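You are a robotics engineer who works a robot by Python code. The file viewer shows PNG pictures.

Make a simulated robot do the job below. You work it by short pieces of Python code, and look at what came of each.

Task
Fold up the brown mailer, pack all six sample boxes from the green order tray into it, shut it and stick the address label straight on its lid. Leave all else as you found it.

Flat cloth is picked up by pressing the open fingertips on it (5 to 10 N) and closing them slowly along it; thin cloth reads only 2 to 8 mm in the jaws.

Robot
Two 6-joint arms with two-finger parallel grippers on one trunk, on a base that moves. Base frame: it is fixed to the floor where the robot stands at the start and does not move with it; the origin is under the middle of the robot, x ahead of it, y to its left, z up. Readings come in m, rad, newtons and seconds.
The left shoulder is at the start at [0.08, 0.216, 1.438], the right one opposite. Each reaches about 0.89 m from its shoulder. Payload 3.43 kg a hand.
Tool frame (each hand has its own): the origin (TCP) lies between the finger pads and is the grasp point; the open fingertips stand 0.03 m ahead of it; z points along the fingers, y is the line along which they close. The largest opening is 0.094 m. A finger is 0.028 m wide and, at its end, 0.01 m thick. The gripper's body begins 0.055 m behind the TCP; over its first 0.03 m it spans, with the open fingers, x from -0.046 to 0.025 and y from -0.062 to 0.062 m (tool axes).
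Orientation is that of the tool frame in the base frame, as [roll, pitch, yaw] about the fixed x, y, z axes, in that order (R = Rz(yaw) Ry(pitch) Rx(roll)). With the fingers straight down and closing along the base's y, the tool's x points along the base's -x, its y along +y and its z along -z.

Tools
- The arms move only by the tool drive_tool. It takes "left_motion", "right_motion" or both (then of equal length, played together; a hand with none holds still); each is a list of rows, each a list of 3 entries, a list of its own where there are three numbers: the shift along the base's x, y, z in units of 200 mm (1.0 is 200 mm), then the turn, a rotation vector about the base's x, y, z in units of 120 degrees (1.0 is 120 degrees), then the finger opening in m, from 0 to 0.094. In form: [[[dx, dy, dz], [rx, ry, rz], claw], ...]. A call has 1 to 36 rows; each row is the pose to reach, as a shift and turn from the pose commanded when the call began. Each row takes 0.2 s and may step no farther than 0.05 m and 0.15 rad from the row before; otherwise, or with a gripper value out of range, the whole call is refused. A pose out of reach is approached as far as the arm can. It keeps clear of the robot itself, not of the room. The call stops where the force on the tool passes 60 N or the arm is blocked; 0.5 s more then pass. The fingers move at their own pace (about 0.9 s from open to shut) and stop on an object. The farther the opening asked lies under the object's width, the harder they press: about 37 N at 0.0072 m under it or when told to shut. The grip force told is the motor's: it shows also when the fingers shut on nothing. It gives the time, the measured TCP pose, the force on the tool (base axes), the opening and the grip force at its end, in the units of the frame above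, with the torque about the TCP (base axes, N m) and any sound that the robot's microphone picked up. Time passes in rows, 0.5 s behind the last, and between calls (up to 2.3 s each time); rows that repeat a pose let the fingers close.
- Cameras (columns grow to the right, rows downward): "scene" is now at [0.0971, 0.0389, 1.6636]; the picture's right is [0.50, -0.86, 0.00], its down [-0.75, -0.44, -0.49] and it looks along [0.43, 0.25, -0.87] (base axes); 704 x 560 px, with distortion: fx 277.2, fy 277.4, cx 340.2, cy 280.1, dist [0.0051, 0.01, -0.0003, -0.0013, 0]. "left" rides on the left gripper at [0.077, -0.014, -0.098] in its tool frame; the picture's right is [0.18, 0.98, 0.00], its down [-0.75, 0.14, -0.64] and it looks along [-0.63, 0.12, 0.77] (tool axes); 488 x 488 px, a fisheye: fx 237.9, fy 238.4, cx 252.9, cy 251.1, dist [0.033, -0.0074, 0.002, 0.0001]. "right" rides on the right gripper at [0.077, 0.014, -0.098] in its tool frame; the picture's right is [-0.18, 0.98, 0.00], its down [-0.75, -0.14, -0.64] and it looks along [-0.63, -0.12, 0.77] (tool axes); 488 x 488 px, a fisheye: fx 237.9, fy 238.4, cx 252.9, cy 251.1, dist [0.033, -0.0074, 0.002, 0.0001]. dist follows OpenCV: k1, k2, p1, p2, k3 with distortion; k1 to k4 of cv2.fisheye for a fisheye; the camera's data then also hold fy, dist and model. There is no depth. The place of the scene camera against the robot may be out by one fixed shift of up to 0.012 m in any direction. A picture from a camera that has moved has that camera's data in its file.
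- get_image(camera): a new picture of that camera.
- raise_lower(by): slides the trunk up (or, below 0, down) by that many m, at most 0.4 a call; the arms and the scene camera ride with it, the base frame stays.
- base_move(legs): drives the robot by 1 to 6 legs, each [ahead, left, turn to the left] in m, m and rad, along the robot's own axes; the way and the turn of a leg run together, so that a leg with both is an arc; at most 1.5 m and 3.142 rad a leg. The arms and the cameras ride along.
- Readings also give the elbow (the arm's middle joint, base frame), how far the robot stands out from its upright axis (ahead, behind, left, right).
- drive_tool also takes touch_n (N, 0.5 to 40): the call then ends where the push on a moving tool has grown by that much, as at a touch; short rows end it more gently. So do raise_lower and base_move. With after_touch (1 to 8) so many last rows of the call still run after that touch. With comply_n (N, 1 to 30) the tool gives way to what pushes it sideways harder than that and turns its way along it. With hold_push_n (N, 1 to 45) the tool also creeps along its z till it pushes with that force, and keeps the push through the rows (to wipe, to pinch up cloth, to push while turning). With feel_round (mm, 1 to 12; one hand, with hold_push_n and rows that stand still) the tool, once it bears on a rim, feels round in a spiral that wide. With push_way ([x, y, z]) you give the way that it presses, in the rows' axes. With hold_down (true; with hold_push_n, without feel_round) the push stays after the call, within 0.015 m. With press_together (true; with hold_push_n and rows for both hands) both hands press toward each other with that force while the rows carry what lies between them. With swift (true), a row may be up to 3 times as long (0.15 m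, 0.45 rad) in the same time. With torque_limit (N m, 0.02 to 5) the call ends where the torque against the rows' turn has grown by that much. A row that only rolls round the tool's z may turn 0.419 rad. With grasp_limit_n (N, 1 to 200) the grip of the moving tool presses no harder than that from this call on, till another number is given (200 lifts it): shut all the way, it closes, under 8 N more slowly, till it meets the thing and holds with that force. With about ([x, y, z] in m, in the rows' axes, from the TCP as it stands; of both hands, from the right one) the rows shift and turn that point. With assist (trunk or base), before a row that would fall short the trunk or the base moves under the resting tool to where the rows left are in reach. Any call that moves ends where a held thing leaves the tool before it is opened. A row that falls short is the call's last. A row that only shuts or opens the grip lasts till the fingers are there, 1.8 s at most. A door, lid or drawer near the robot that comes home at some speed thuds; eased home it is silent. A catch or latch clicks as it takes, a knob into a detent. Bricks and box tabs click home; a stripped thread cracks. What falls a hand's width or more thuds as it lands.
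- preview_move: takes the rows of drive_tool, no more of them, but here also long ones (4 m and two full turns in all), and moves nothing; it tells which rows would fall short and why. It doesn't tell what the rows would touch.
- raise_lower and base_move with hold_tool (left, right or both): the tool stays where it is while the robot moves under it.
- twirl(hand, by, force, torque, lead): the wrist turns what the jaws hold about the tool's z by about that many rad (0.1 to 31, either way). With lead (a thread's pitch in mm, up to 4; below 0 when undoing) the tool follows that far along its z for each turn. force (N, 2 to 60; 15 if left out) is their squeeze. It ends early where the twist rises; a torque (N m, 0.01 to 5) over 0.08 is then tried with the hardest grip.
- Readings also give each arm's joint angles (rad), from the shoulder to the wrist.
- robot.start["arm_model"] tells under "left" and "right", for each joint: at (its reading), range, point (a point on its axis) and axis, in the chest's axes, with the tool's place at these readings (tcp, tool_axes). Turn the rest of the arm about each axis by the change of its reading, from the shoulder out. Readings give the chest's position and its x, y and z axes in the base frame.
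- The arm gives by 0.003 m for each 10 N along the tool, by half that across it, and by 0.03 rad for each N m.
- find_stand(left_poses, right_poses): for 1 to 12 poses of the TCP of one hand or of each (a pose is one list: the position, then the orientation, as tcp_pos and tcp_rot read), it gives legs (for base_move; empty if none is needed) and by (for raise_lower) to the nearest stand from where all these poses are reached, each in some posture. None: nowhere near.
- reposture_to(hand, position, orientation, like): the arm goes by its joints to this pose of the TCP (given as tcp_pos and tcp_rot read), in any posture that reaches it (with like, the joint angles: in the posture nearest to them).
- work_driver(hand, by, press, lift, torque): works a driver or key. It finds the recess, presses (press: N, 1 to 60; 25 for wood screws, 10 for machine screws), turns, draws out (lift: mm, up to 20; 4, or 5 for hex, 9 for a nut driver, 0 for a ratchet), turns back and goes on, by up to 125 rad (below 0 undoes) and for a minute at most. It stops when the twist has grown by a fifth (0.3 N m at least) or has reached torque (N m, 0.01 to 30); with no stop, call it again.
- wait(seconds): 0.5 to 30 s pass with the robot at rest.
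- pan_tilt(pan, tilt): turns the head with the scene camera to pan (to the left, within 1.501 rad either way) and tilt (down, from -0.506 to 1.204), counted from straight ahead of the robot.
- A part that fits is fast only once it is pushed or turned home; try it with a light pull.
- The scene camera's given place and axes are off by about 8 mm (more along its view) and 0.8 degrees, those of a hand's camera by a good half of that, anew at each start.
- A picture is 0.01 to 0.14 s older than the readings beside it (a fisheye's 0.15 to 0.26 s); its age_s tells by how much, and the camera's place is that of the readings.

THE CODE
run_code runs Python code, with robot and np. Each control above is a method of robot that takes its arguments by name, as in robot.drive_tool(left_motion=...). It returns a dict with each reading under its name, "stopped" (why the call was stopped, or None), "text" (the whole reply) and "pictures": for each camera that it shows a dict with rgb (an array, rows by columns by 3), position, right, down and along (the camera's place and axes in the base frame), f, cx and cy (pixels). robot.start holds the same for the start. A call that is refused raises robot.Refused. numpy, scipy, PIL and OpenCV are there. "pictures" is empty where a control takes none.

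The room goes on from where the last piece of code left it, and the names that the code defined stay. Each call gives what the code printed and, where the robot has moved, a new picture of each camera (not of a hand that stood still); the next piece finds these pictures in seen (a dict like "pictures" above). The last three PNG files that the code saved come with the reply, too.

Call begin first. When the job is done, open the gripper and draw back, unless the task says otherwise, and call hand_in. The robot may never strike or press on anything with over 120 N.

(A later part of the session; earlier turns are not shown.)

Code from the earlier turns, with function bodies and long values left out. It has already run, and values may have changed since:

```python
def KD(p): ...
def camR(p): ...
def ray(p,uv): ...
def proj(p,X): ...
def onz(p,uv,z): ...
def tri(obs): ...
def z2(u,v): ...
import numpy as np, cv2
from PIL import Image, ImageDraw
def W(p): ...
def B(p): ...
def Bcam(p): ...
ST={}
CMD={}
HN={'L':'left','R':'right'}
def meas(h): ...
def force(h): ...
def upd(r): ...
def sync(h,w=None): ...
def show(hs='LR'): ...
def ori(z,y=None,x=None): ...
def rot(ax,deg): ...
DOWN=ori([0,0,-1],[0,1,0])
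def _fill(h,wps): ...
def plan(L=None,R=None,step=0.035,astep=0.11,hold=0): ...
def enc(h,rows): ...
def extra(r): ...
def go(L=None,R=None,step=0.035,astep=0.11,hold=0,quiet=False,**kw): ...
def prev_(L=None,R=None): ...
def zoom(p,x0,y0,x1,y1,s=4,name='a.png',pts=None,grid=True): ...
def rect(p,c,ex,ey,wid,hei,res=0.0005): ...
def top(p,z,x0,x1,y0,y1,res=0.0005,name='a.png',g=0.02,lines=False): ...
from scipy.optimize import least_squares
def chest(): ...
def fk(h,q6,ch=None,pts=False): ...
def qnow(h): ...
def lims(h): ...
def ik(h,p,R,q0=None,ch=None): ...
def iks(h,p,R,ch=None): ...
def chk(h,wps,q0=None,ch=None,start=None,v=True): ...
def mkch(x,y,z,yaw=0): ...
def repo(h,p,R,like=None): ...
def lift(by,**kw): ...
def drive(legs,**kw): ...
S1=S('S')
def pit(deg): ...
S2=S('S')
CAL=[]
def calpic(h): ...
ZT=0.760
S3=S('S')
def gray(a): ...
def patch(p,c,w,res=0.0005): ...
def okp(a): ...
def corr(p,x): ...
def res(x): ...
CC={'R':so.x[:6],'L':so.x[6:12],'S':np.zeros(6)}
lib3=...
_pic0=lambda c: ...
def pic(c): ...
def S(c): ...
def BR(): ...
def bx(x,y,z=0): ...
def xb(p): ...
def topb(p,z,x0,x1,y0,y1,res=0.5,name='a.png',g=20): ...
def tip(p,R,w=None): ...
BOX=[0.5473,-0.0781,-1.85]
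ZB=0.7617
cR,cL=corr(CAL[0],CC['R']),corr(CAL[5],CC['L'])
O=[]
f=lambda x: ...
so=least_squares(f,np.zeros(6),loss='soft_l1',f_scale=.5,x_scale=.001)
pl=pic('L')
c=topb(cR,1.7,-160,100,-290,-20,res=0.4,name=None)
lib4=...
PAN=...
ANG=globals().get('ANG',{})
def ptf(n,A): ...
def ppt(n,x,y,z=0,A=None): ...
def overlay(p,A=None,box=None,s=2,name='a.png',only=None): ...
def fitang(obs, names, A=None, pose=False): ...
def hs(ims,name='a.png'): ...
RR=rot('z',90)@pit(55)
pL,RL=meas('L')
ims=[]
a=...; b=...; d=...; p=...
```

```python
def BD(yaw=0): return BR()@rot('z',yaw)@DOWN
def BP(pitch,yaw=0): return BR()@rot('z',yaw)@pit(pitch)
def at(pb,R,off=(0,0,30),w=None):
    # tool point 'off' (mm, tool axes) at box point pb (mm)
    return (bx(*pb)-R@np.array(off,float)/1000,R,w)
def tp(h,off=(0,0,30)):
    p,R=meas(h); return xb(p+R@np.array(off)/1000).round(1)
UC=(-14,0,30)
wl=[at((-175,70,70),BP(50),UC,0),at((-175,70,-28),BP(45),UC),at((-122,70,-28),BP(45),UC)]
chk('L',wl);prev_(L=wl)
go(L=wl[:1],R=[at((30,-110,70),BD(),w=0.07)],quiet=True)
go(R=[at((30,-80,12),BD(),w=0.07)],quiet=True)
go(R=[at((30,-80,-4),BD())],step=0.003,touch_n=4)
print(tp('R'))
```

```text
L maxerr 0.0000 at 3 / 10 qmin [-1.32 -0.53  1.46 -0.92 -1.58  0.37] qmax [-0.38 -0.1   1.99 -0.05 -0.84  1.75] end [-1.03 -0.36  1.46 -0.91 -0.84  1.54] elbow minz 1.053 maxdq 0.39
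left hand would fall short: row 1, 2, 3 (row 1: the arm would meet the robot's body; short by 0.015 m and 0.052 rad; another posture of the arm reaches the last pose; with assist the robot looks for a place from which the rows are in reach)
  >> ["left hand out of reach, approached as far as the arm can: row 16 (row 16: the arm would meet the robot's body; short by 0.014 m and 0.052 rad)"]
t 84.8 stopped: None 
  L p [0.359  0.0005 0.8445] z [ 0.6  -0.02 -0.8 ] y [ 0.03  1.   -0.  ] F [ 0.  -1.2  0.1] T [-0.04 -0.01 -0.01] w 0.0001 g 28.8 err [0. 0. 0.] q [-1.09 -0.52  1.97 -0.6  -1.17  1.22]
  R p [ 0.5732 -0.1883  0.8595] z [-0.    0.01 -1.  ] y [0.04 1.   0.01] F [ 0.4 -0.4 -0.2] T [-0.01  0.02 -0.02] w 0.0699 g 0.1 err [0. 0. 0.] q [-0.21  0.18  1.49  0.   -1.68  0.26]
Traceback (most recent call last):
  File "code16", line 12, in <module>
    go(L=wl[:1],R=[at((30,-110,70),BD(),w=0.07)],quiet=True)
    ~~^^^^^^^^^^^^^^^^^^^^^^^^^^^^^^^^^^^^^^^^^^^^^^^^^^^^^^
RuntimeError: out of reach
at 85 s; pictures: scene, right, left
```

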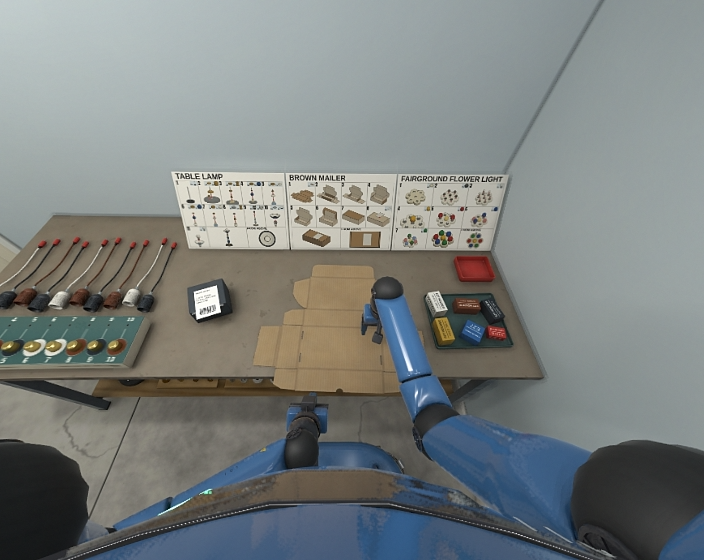

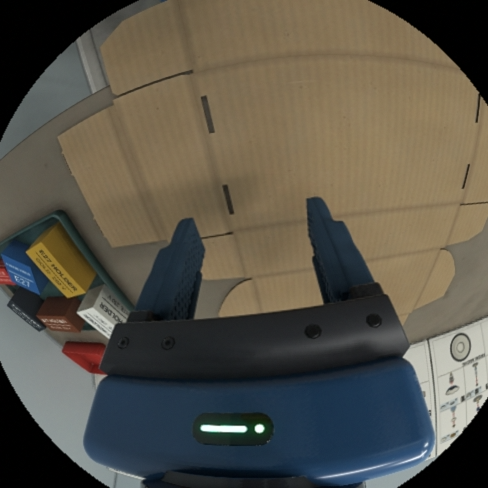

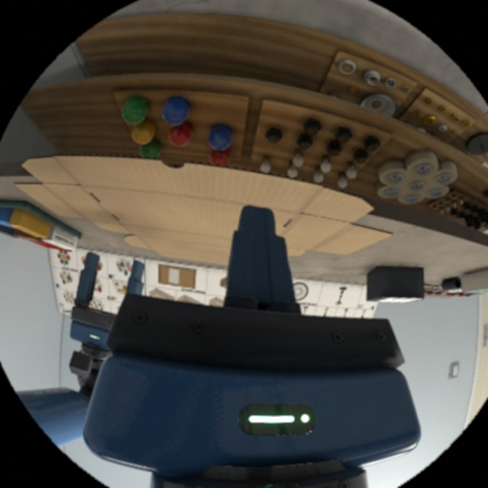

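```python
lib5=r'''
def BD(yaw=0): return BR()@rot('z',yaw)@DOWN
def BP(pitch,yaw=0): return BR()@rot('z',yaw)@pit(pitch)
def at(pb,R,off=(0,0,30),w=None): return (bx(*pb)-R@np.array(off,float)/1000,R,w)
def tp(h,off=(0,0,30)):
    p,R=meas(h); return xb(p+R@np.array(off)/1000).round(1)
UC=(-14,0,30);LC=(14,0,30)
def pv(L=None,R=None,v=True):
    rows=plan(L,R,10,0.8);n=len(next(iter(rows.values())))
    idx=list(range(n)) if n<=36 else list(np.linspace(0,n-1,36).round().astype(int))
    t=robot.preview_move(**{HN[h]+'_motion':enc(h,[rows[h][i] for i in idx]) for h in rows})['text']
    ok='fall short' not in t or 'no row' in t
    if v or not ok: print('  preview:',t)
    return ok
def mv(L=None,R=None,**kw):
    if not pv(L,R,False): raise RuntimeError('preview fails')
    return go(L,R,**kw)
def rest(t=0.6,hs='LR'):
    upd(robot.wait(seconds=t))
    if hs: show(hs)
'''
open('lib5.py','w').write(lib5); exec(lib5)
go(L=[([0.40,0.06,0.89],BP(60))],R=[([0.57,-0.19,0.89],BD())],quiet=True)
drive([[-0.07,0,0]]); lift(-0.03)
wl=[at((-175,80,70),BP(50),UC,0),at((-175,80,-28),BP(45),UC),at((-122,80,-28),BP(45),UC)]
chk('L',wl);pv(L=wl,R=[at((30,-80,70),BD(),w=0.07),at((30,-80,0),BD())])
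```

```text
[] chest [ 0.006  -0.0645  1.4178] head 0.004699999999999982 [0.533, 0.371, 0.369, 0.306]
t 87.5 stopped: None 
  L p [0.3281 0.0603 0.8919] z [ 0.5  -0.02 -0.86] y [ 0.03  1.   -0.  ] F [-0.  -0.1  0. ] T [ 0.01  0.02 -0.01] w 0.0001 g 28.5 err [0. 0. 0.] q [-0.56 -0.55  2.17 -0.27 -1.17  0.57]
  R p [ 0.4981 -0.191   0.8914] z [-0. -0. -1.] y [ 0.03  1.   -0.  ] F [-0.4  0.7  0.2] T [ 0.01 -0.04 -0.03] w 0.0699 g 0.0 err [0. 0. 0.] q [-0.22  0.18  1.6  -0.   -1.78  0.24]
[] chest [ 0.0093 -0.0651  1.3871]
t 88.5 stopped: None 
  L p [0.3304 0.0616 0.8626] z [ 0.5  -0.02 -0.87] y [ 0.03  1.   -0.01] F [0.7 0.5 0.1] T [-0.05  0.03  0.  ] w 0.0001 g 28.9 err [0. 0. 0.] q [-0.56 -0.54  2.17 -0.27 -1.17  0.57]
  R p [ 0.4988 -0.1896  0.8616] z [-0. -0. -1.] y [ 0.03  1.   -0.  ] F [-0.2 -0.5  1.1] T [ 0.01 -0.   -0.02] w 0.0699 g 0.0 err [0. 0. 0.] q [-0.22  0.18  1.6  -0.   -1.78  0.24]
L maxerr 0.0000 at 6 / 7 qmin [-0.9  -0.51  1.53 -0.83 -1.12  0.76] qmax [-0.71 -0.3   2.1  -0.4  -0.71  1.34] end [-0.71 -0.3   1.53 -0.74 -0.71  1.12] elbow minz 1.03 maxdq 0.19
  preview: every row is in reach
at 89 s; pictures: scene, right, left
```

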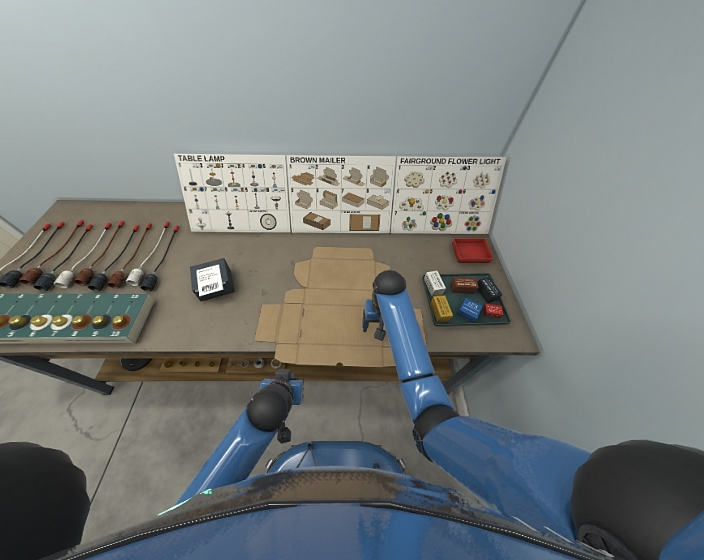

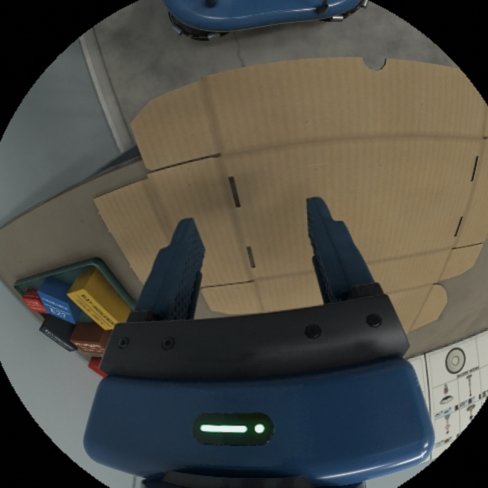

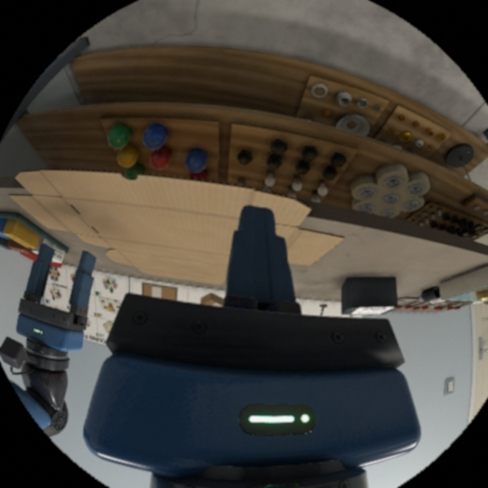

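```python
mv(L=wl[:1],R=[at((30,-80,25),BD(),w=0.07)],quiet=True)
mv(L=wl[1:],quiet=True); print(tp('L',UC))
go(R=[at((30,-80,8),BD())],quiet=True)
go(R=[at((30,-80,-4),BD())],step=0.003,touch_n=4);print(tp('R'))
go(R=[(None,)],hold=4,hold_push_n=15,hold_down=True);print(tp('R'))
overlay(pic('S'),box=(230,220,470,420),s=4)
```

```text
[-122.5   79.6  -28.8]
  >> ["stopped in row 3 (right hand): the force on the tool changed by as much as was asked; the commanded pose now lies on the row's line, as far along as the tool got"]
t 93.6 stopped: stopped in row 3 (right hand): the force on the tool changed by as much as was asked; the commanded pose now lies on the row's line, as far along as the tool got 
  R p [ 0.5759 -0.1604  0.7931] z [-0. -0. -1.] y [ 0.03  1.   -0.  ] F [ 0.7 -0.7  1.2] T [ 0.03 -0.05 -0.01] w 0.0699 g 0.0 err [0. 0. 0.] q [-0.24  0.45  0.98 -0.   -1.44  0.27]
[ 31.1 -81.4   3.1]
t 94.8 stopped: None 
  R p [ 0.5757 -0.1602  0.7929] z [ 0. -0. -1.] y [ 0.03  1.   -0.  ] F [-2.6 -2.6 15.4] T [0.05 0.1  0.03] w 0.0697 g 0.0 err [0. 0. 0.] q [-0.24  0.46  0.97  0.   -1.43  0.27]
[ 31.1 -81.2   2.9]
at 95 s; pictures: scene, right, left, a.png
```

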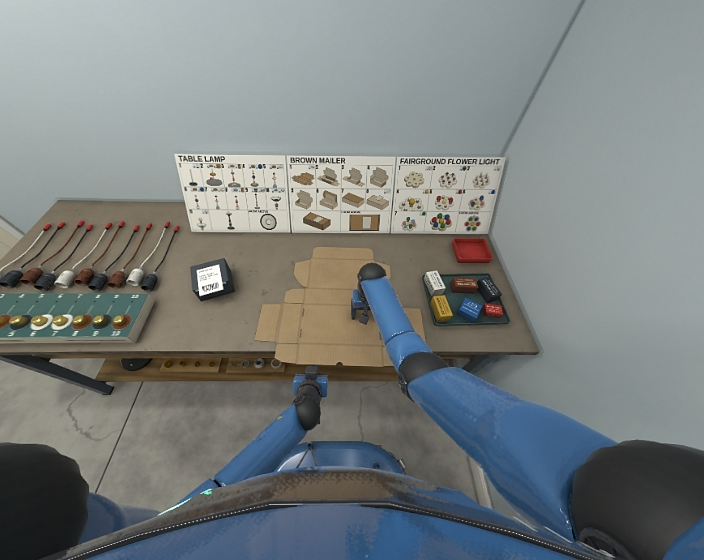

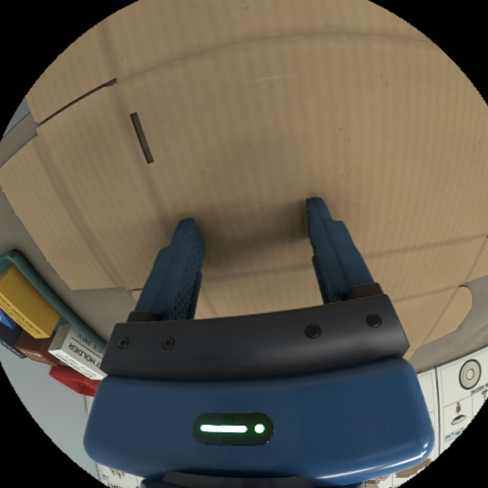

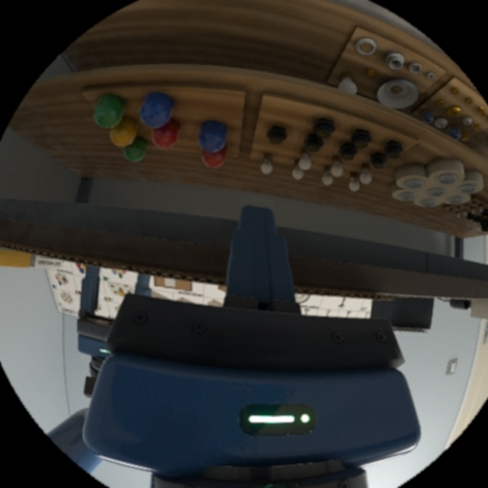

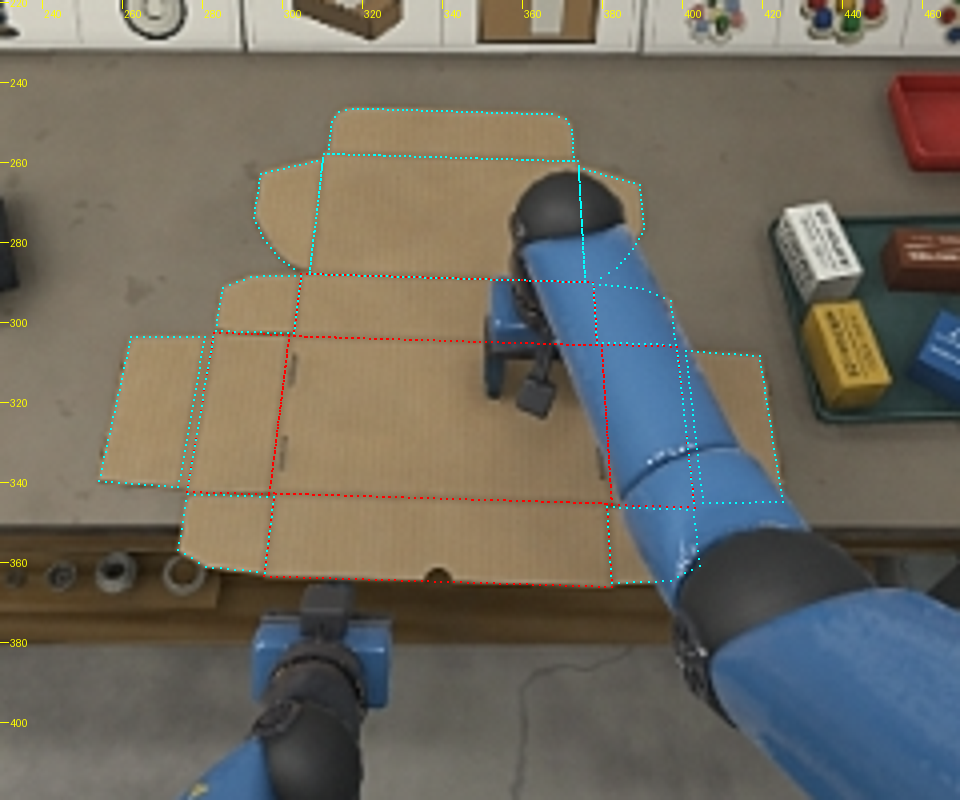

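```python
def fw(th,r,o,y):
    a=np.radians(th); return np.array([-74-r*np.cos(a)-o*np.sin(a),y,1+r*np.sin(a)-o*np.cos(a)])
def leg(h,wps,lab='',**kw):
    go(**{h:wps},hold=3,quiet=True,**kw); print(lab,'F',(force(h)@BR()).round(1),'T',(B(ST['r'][HN[h]+'_ft_torque'])@BR()).round(2),'err',((meas(h)[0]-CMD[h][0])*1000).round(1),'other F',force('L' if h=='R' else 'R').round(1))
    if ST['r']['stopped']: raise RuntimeError('stopped')
for ths in [(0,8,15),(22,30),(38,45)]:
    leg('L',[at(fw(t,68,1,80)+[19,0,-19],BP(45),UC) for t in ths],ths[-1],step=0.008)
for ths,r in [((52,60),44),((68,75),47),((82,90),50)]:
    leg('L',[at(fw(t,r,1,80),BP(45),UC) for t in ths],ths[-1],step=0.008)
ANG['F']=90
overlay(pic('S'),box=(230,220,470,420),s=4)
```

```text
15 F [-2.5  0.5 -2.4] T [-0.01  0.02  0.03] err [-2.   0.7 -1.9] other F [-1.8 -1.5 15.4]
30 F [-4.3  3.2 -4.2] T [0.02 0.06 0.05] err [-3.9  0.8 -1.6] other F [-0.8 -2.  15.4]
45 F [-4.8  3.3 -3.5] T [-0.01  0.07  0.01] err [-2.9  1.5 -2.4] other F [ 0.3 -0.8 15.2]
60 F [-4.7  2.6 -5. ] T [-0.    0.13  0.06] err [-3.2  2.  -2.7] other F [ 1.9 -1.5 15.3]
75 F [-4.7  1.4 -4.8] T [0.05 0.14 0.05] err [-2.8  1.4 -2.4] other F [ 3.9  2.4 13.9]
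90 F [-2.9  1.  -2.8] T [0.04 0.17 0.04] err [-2.1  2.6 -2.9] other F [ 4.5  1.5 14.1]
at 103 s; pictures: scene, left, a.png
```

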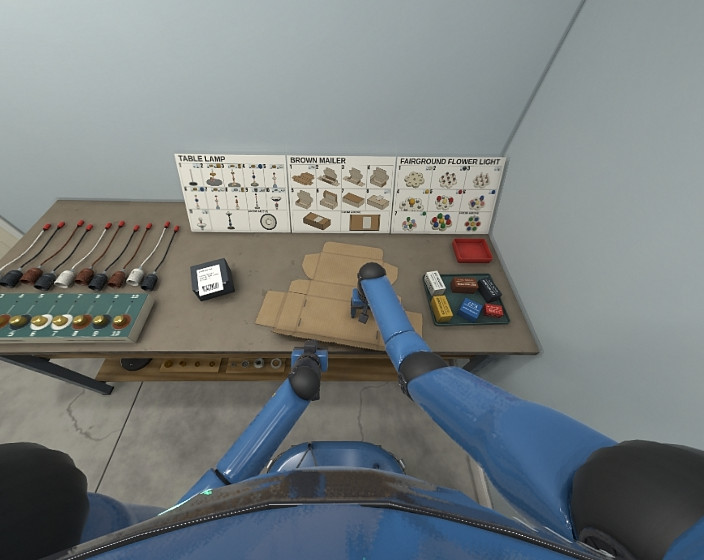

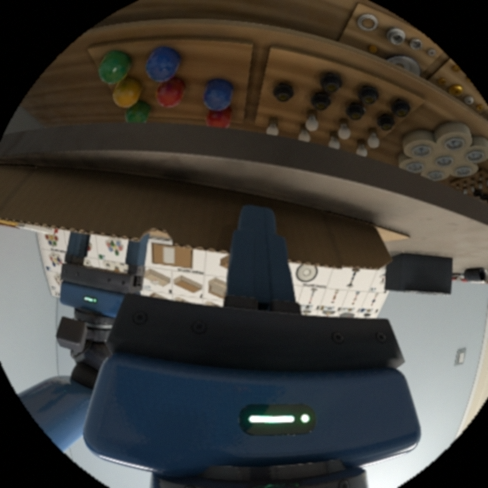

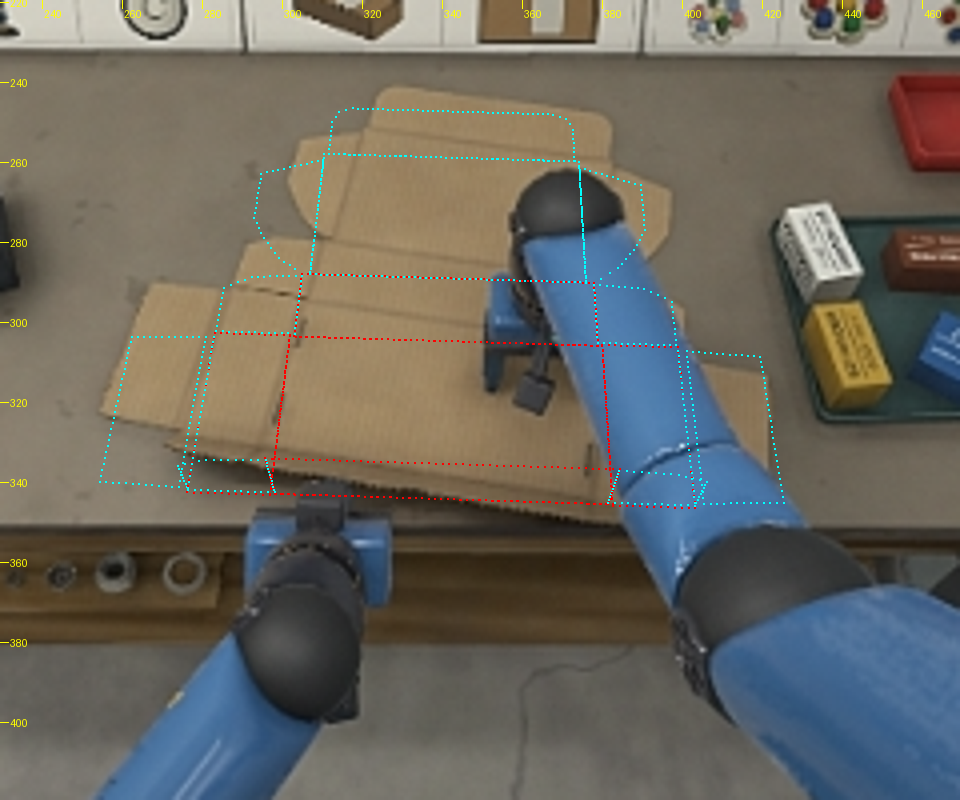

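```python
print(tp('R')); p1=pic('R')
leg('L',[at((-100,80,45),BP(45),UC),at((-140,80,30),BP(45),UC),at((-170,80,40),BP(45),UC)],step=0.008)
print(tp('R')); p2=pic('R')
hs([zoom(p1,0,0,488,330,1.6,None),zoom(p2,0,0,488,330,1.6,None)],'b.png')
ps=pic('S');zoom(ps,230,220,470,380,5)
```

```text
[ 35.6 -79.8   4. ]
 F [ 0.2 -0.3 -0.9] T [-0.02 -0.05  0.  ] err [-1.8 -0.  -0.9] other F [ 2.8  2.4 14.7]
[ 35.4 -80.    2.9]
at 107 s; pictures: scene, left, b.png, a.png
```

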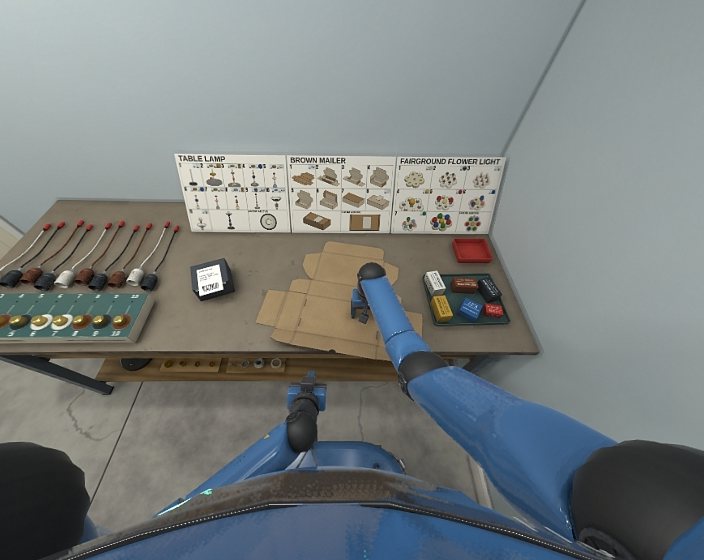

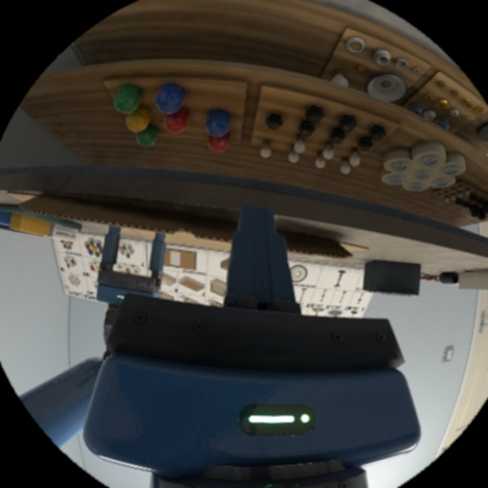

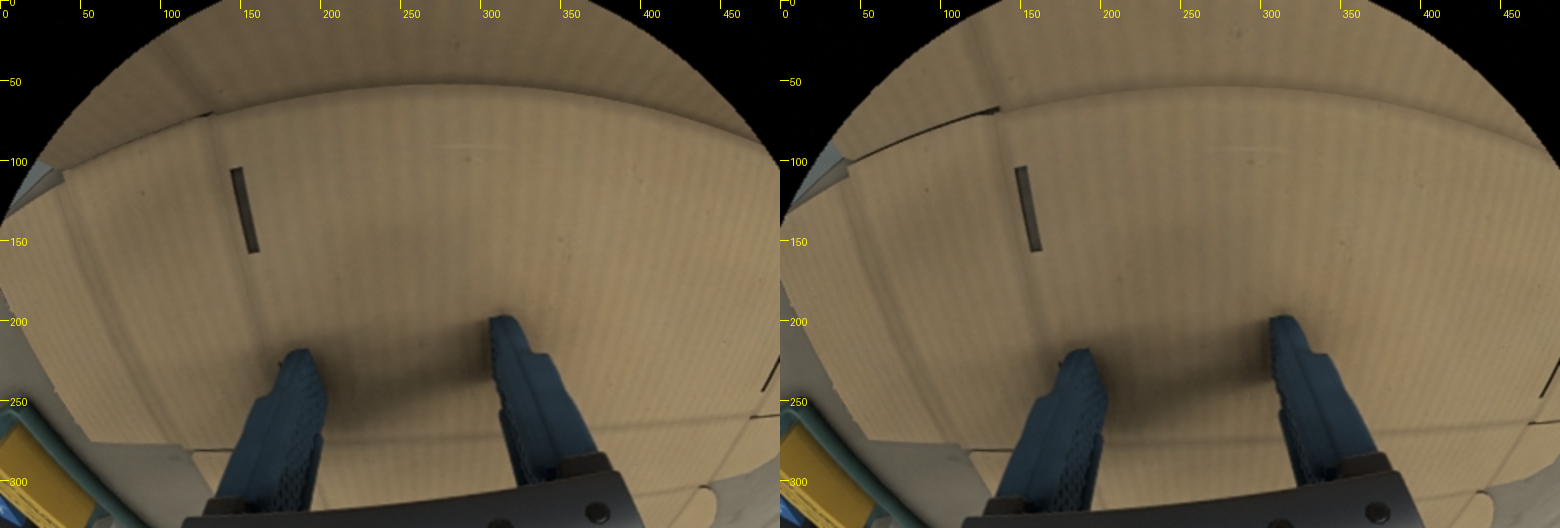

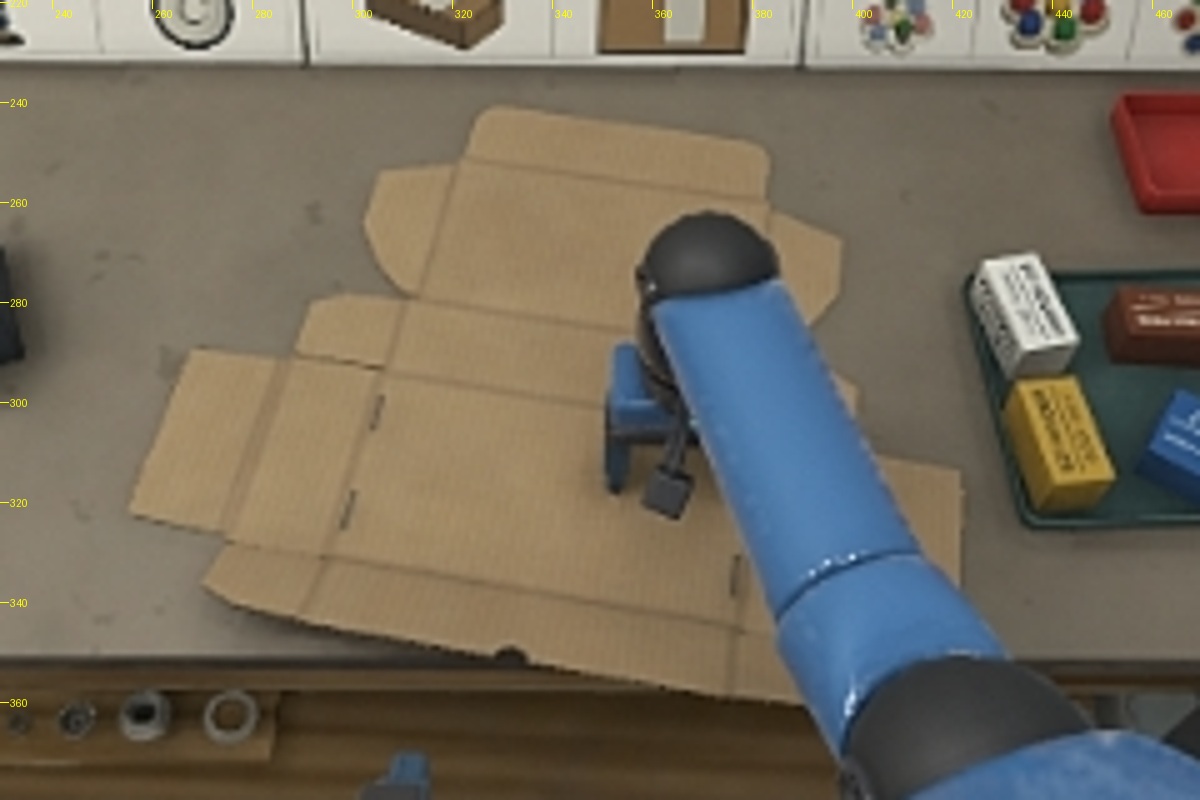

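```python
fin=bx(-77,82,48)
ANG['F']=30
fitang([(p2,'base',(-54.5,-132),(150,104)),(p2,'base',(-24,-132),(160,156)),(ps,'base',(39,132),(304.7,301.6)),(ps,'base',(-39,132),(298.7,321)),(ps,'base',(-39,-132),(376,334.4)),(ps,'Il',(-68,278.5),(255.5,322)),(ps,'Il',(68,278.5),(267.5,288.8)),(ps,'F',(-142,135),(289.3,344)),(ps,'F',(-142,-135),(374.6,358.3))],['F'],pose=True)
f=xb(fin);print(f,np.degrees(np.arctan2(f[2]-1,-74-f[0])))
```

```text
{'F': np.float64(28.6)} BOX [  0.569   -0.075  -10.5573] res [ 0.4 -0.2  0.2  0.3  0.4  0.6  0.6  0.5  0.5  0.4 -0.4 -0.1  0.8  0.3 -0.  -0.5  0.9  0.7]
[-109.3155   62.3653   48.    ] 53.079002194422706
at 107 s; pictures: none, as the robot has not moved
```

```python
def dragto(h,tgt,n=10,**kw):
    p,R=CMD[h][:2];c0=np.array([BOX[0],BOX[1],0]);wps=[]
    for t in np.linspace(0,1,5)[1:]:
        Q=rot('z',(tgt[2]-BOX[2])*t);c=c0+(np.array([tgt[0],tgt[1],0])-c0)*t
        wps.append((c+Q@(p-c0),Q@R))
    go(**{h:wps},step=0.005,astep=0.03,hold_push_n=n,push_way=[0,0,-1],**kw);BOX[:]=list(tgt)
go(L=[([0.40,0.12,0.90],BP(60))],quiet=True)
dragto('R',[0.545,-0.06,0])
go(R=[(CMD['R'][0]+[0,0,0.07],)],quiet=True)
pr=pic('R');ps=pic('S')
hs([overlay(ps,box=(230,220,470,380),s=3.5,name=None),overlay(pr,box=(0,0,488,330),s=1.7,name=None)])
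```

```text
t 110.6 stopped: None 
  R p [ 0.5697 -0.1445  0.793 ] z [ 0. -0. -1.] y [-0.15  0.99 -0.  ] F [ 0.5 -3.1  9. ] T [ 0.12 -0.01 -0.16] w 0.0701 g 0.1 err [0. 0. 0.] q [-0.28  0.45  0.99  0.   -1.44  0.13]
at 111 s; pictures: scene, right, left, a.png
```

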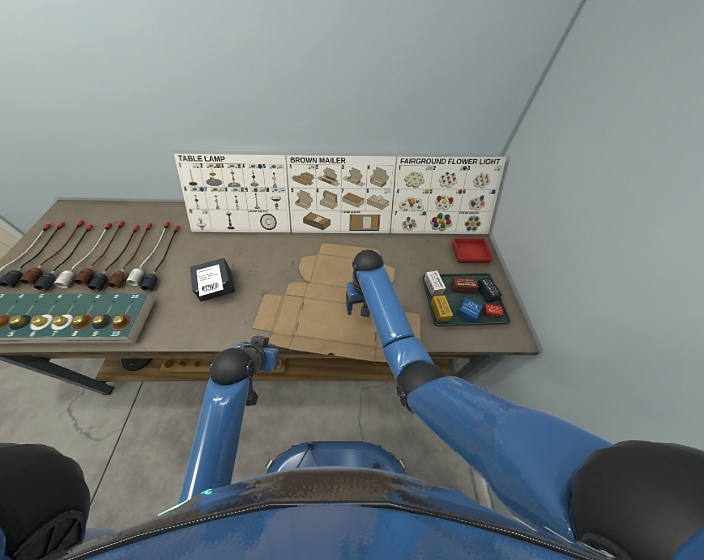

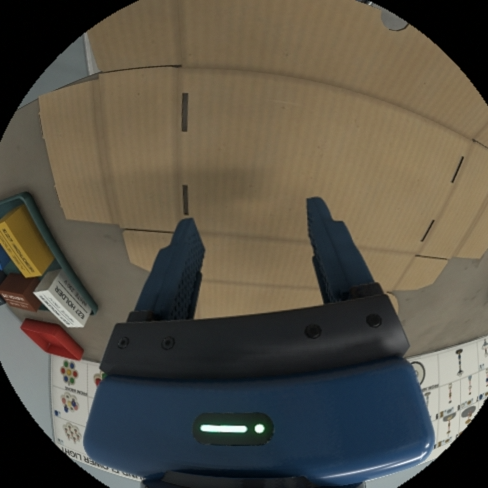

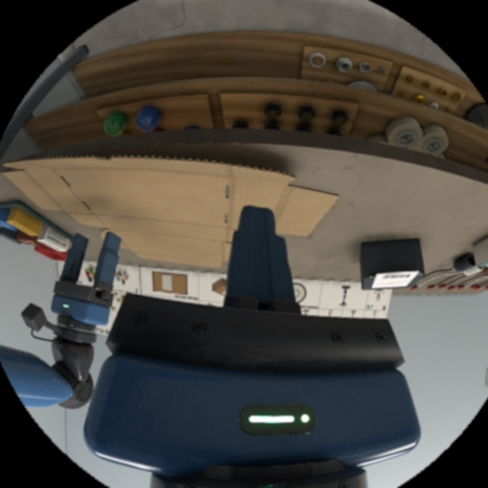

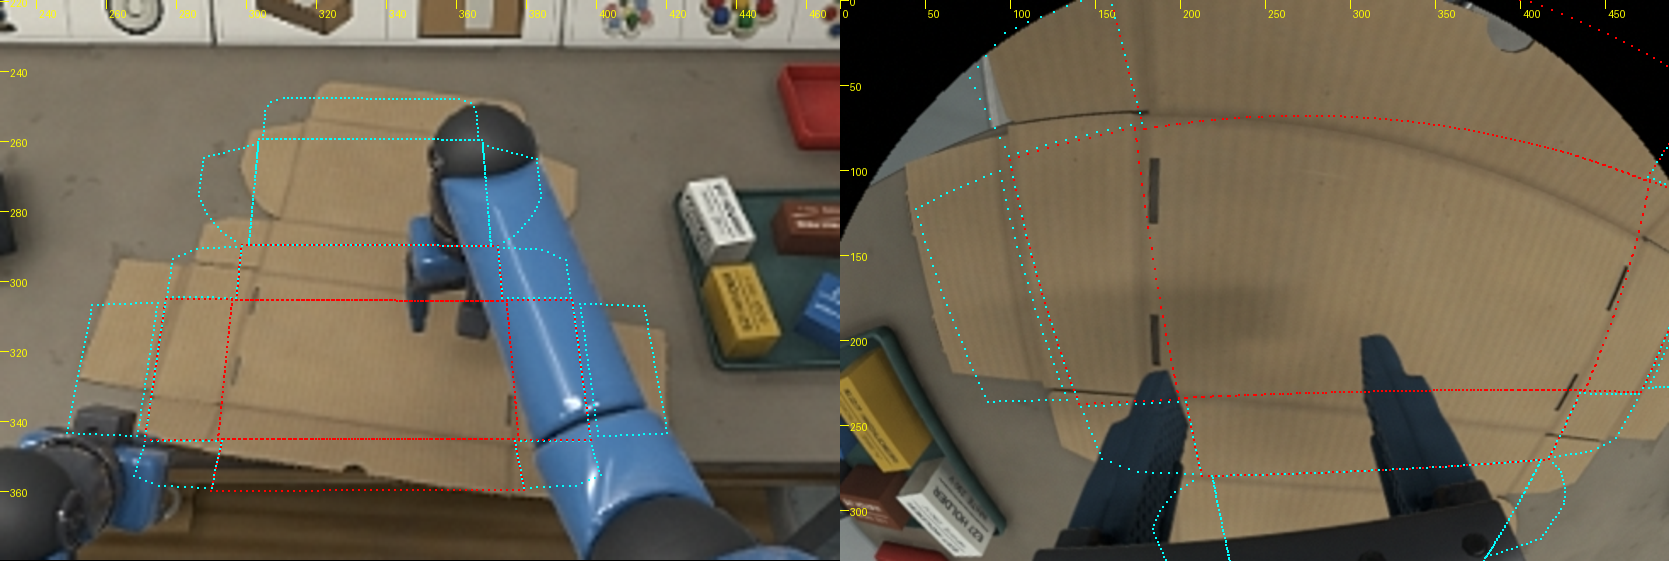

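```python
fitang([(pr,'base',(-54.5,-132),(184.5,93)),(pr,'base',(-24,-132),(184.5,131)),(pr,'base',(24,-132),(185,184.5)),(pr,'base',(54.5,-132),(185.5,214)),(pr,'base',(-39,132),(457.5,169)),(pr,'base',(39,132),(427.5,230)),(pr,'F',(-132,0),(396,30))],['F'],pose=True)
mv(R=[at((-50,-60,40),BD(),w=0.0)],L=[at((95,245,60),BD(),w=0.0)],hold=2,quiet=True)
go(R=[at((-50,-60,9),BD())],L=[at((95,245,8),BD())],quiet=True)
go(R=[at((-50,-60,-4),BD())],step=0.003,touch_n=3,quiet=True);print(tp('R'))
go(R=[(None,)],hold=3,hold_push_n=10,hold_down=True)
go(L=[at((95,245,-4),BD())],step=0.003,touch_n=3,quiet=True);print(tp('L'))
```

```text
{'F': np.float64(36.7)} BOX [ 0.5593 -0.0674 -8.5034] res [ 2.3 -0.3  1.4 -1.1  1.4 -1.4  2.  -1.6 -3.3 -1.6 -2.1 -2.3 -4.7  3.4]
  preview: left hand would fall short: row 1 (row 1: the arm is stretched; short by 0.003 m and 0.0 rad; the last pose is in reach with the trunk moved by -0.15 m; with assist the robot looks for a place from which the rows are in reach)
Traceback (most recent call last):
  File "code23", line 3, in <module>
    mv(R=[at((-50,-60,40),BD(),w=0.0)],L=[at((95,245,60),BD(),w=0.0)],hold=2,quiet=True)
    ~~^^^^^^^^^^^^^^^^^^^^^^^^^^^^^^^^^^^^^^^^^^^^^^^^^^^^^^^^^^^^^^^^^^^^^^^^^^^^^^^^^^
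RuntimeError: preview fails
at 111 s; pictures: scene
```

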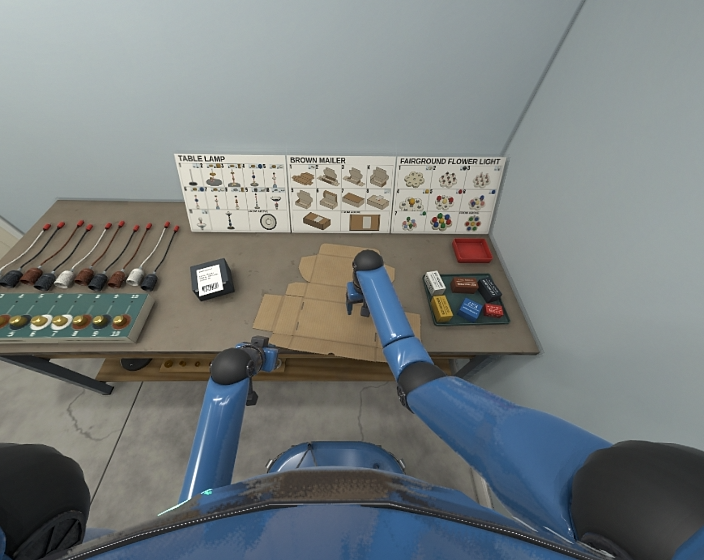

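```python
def pic(c,w=0.5):
    if w: upd(robot.wait(seconds=w))
    return corr(_pic0(c),CC[c])
A=[];b=[]
for p,uv in [(corr(S1,CC['S']),(300,383)),(corr(S2,CC['S']),(250,389.5)),(corr(S3,CC['S']),(250,395)),(S('S'),(250,380.5))]:
    d=ray(p,uv)[0];o=p['position'];n=np.array([d[2],-d[0]]);n/=np.linalg.norm(n);A.append(n);b.append(n@o[[0,2]])
print('shelf edge x,z',np.linalg.lstsq(np.array(A),np.array(b),rcond=None)[0])
print('base front', onz(S('S'),(337,442),0.3),onz(S('S'),(337,442),0.15))
pr=pic('R');ANG['F']=28.6
zoom(pr,0,0,488,300,3)
```

```text
shelf edge x,z [ 0.5861 -0.0635]
base front [[ 0.2424 -0.0697  0.3   ]] [[ 0.2563 -0.0703  0.15  ]]
at 112 s; pictures: scene, a.png
```

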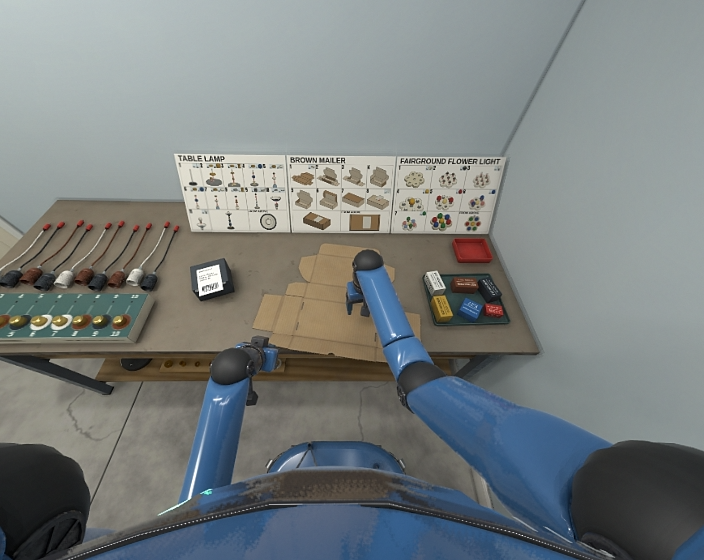

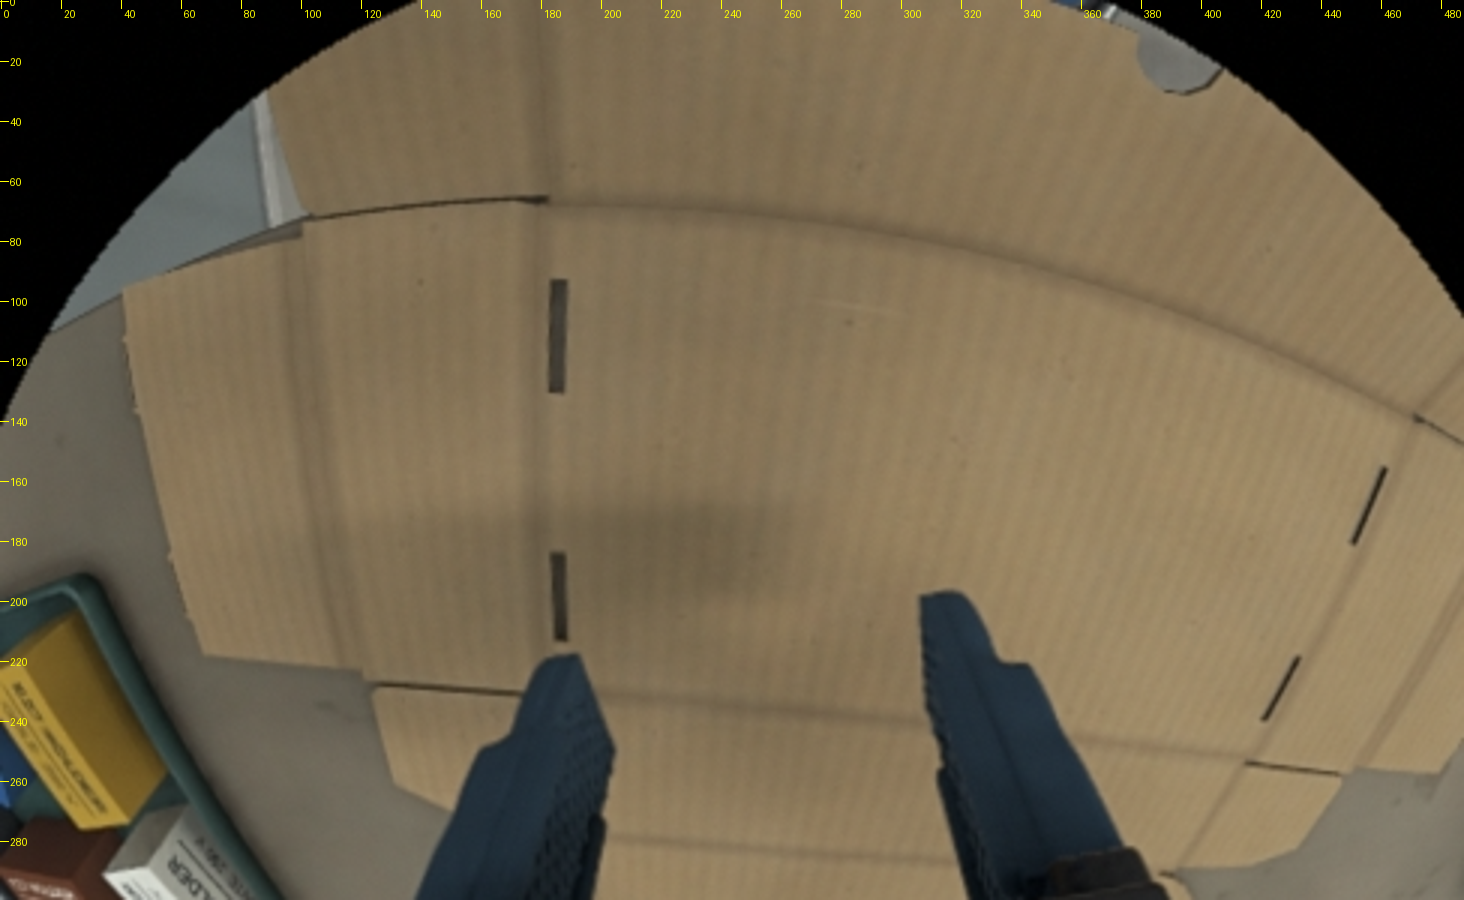

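```python
def slots(p,d):
    # d: {'rf':((u,v) front end,(u,v) rear end), 'rb':..., 'lf':..., 'lb':...}
    o=[]
    for k,(a,b) in d.items():
        y=132 if k[0]=='l' else -132; xs=(-54.3,-23.7) if k[1]=='f' else (23.7,54.3)
        if a: o.append((p,'base',(xs[0],y),a))
        if b: o.append((p,'base',(xs[1],y),b))
    return o
fitang(slots(pr,dict(rf=((185.7,92.5),(185,130.5)),rb=((185.3,183.5),(186,213)),lf=((461,155),(450.5,181)),lb=((432.5,218.5),(421,239.5)))),[],pose=True)
go(L=[([0.44,0.14,0.90],BP(70))],R=[([0.45,-0.17,0.90],BD())],quiet=True)
drive([[0.12,0,0]])
mv(R=[at((-45,-60,40),BD(),w=0.0)],L=[at((95,245,60),BD(),w=0.0)],hold=2,quiet=True)
mv(R=[at((-45,-60,9),BD())],L=[at((95,245,8),BD())],quiet=True)
go(R=[at((-45,-60,-4),BD())],step=0.003,touch_n=3,quiet=True);print(tp('R'))
go(R=[(None,)],hold=3,hold_push_n=10,hold_down=True)
go(L=[at((95,245,-4),BD())],step=0.003,touch_n=3,quiet=True);print(tp('L'))
```

```text
{} BOX [ 0.5567 -0.0679 -8.3376] res [ 0.8  0.6  0.6 -0.   0.8 -0.4  1.2 -0.5 -1.5 -0.1 -1.7 -0.5 -1.3 -1.3 -1.3 -0.9]
[] chest [ 0.133  -0.0647  1.389 ] head 0.0006999999999999784 [0.488, 0.361, 0.34, 0.308]
t 115.3 stopped: None 
  L p [0.5619 0.1413 0.8965] z [ 0.34 -0.04 -0.94] y [0.15 0.99 0.01] F [ 0.4  0.4 -0.3] T [-0.05 -0.02  0.01] w 0.0001 g 28.8 err [0. 0. 0.] q [-0.01 -0.19  2.09  0.04 -1.54 -0.14]
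  R p [ 0.5706 -0.1686  0.8929] z [-0.  0. -1.] y [0.14 0.99 0.  ] F [0.3 0.2 0.5] T [0.01 0.02 0.  ] w 0.07 g 0.1 err [0. 0. 0.] q [-0.3   0.07  1.84  0.   -1.91  0.44]
  >> ["stopped in row 5 (right hand): the force on the tool changed by as much as was asked; the commanded pose now lies on the row's line, as far along as the tool got"]
[-47.9 -59.1   3. ]
t 120.3 stopped: None 
  R p [ 0.5007 -0.1195  0.7929] z [ 0.  0. -1.] y [0.14 0.99 0.  ] F [-1.5 -1.5 11. ] T [-0.07  0.07  0.03] w 0.0 g 27.7 err [0. 0. 0.] q [-0.5  -0.07  1.67  0.   -1.6   0.64]
  >> ["stopped in row 4 (left hand): the force on the tool changed by as much as was asked; the commanded pose now lies on the row's line, as far along as the tool got"]
[ 90.3 243.   -0.6]
at 122 s; pictures: scene, right, left
```

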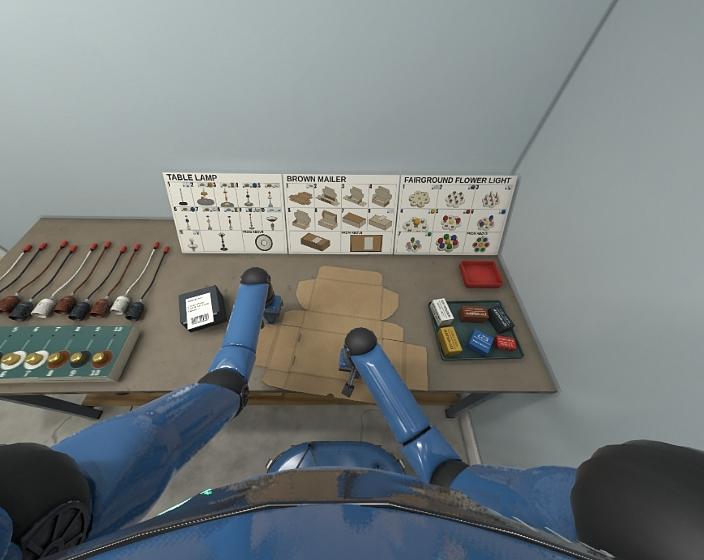

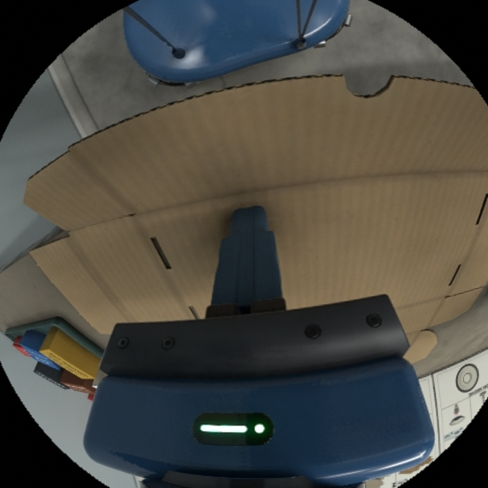

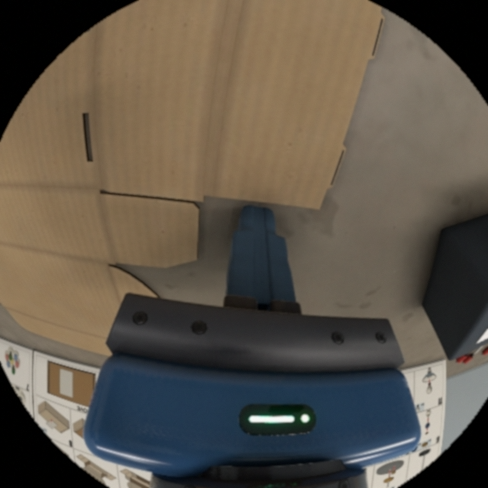

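```python
piv=bx(-47.9,-59.1,0);p,R=CMD['L'][:2];piv[2]=p[2]
wps=[(piv+rot('z',a)@(p-piv),rot('z',a)@R) for a in np.linspace(0,12.2,5)[1:]]
go(L=wps,step=0.005,hold_push_n=2)
go(L=[(CMD['L'][0]+[0.004,0,0.0],),(CMD['L'][0]+[0.004,0,0.08],)],R=[(None,),(CMD['R'][0]+[0,0,0.07],)],quiet=True)
c=piv+rot('z',11)@(np.array([BOX[0],BOX[1],piv[2]])-piv);BOX[:]=[c[0],c[1],BOX[2]+11]
pr=pic('R');ps=pic('S',0)
hs([overlay(ps,box=(230,240,470,410),s=3.3,name=None),overlay(pr,box=(0,0,488,330),s=1.7,name=None)])
```

```text
t 125.6 stopped: None 
  L p [0.6184 0.1909 0.7909] z [ 0.01 -0.   -1.  ] y [-0.06  1.   -0.  ] F [ 3.  -0.2  1.9] T [-0.01  0.   -0.01] w 0.0001 g 29.1 err [0. 0. 0.] q [ 0.1   0.16  1.4   0.   -1.55 -0.04]
at 127 s; pictures: scene, right, left, a.png
```

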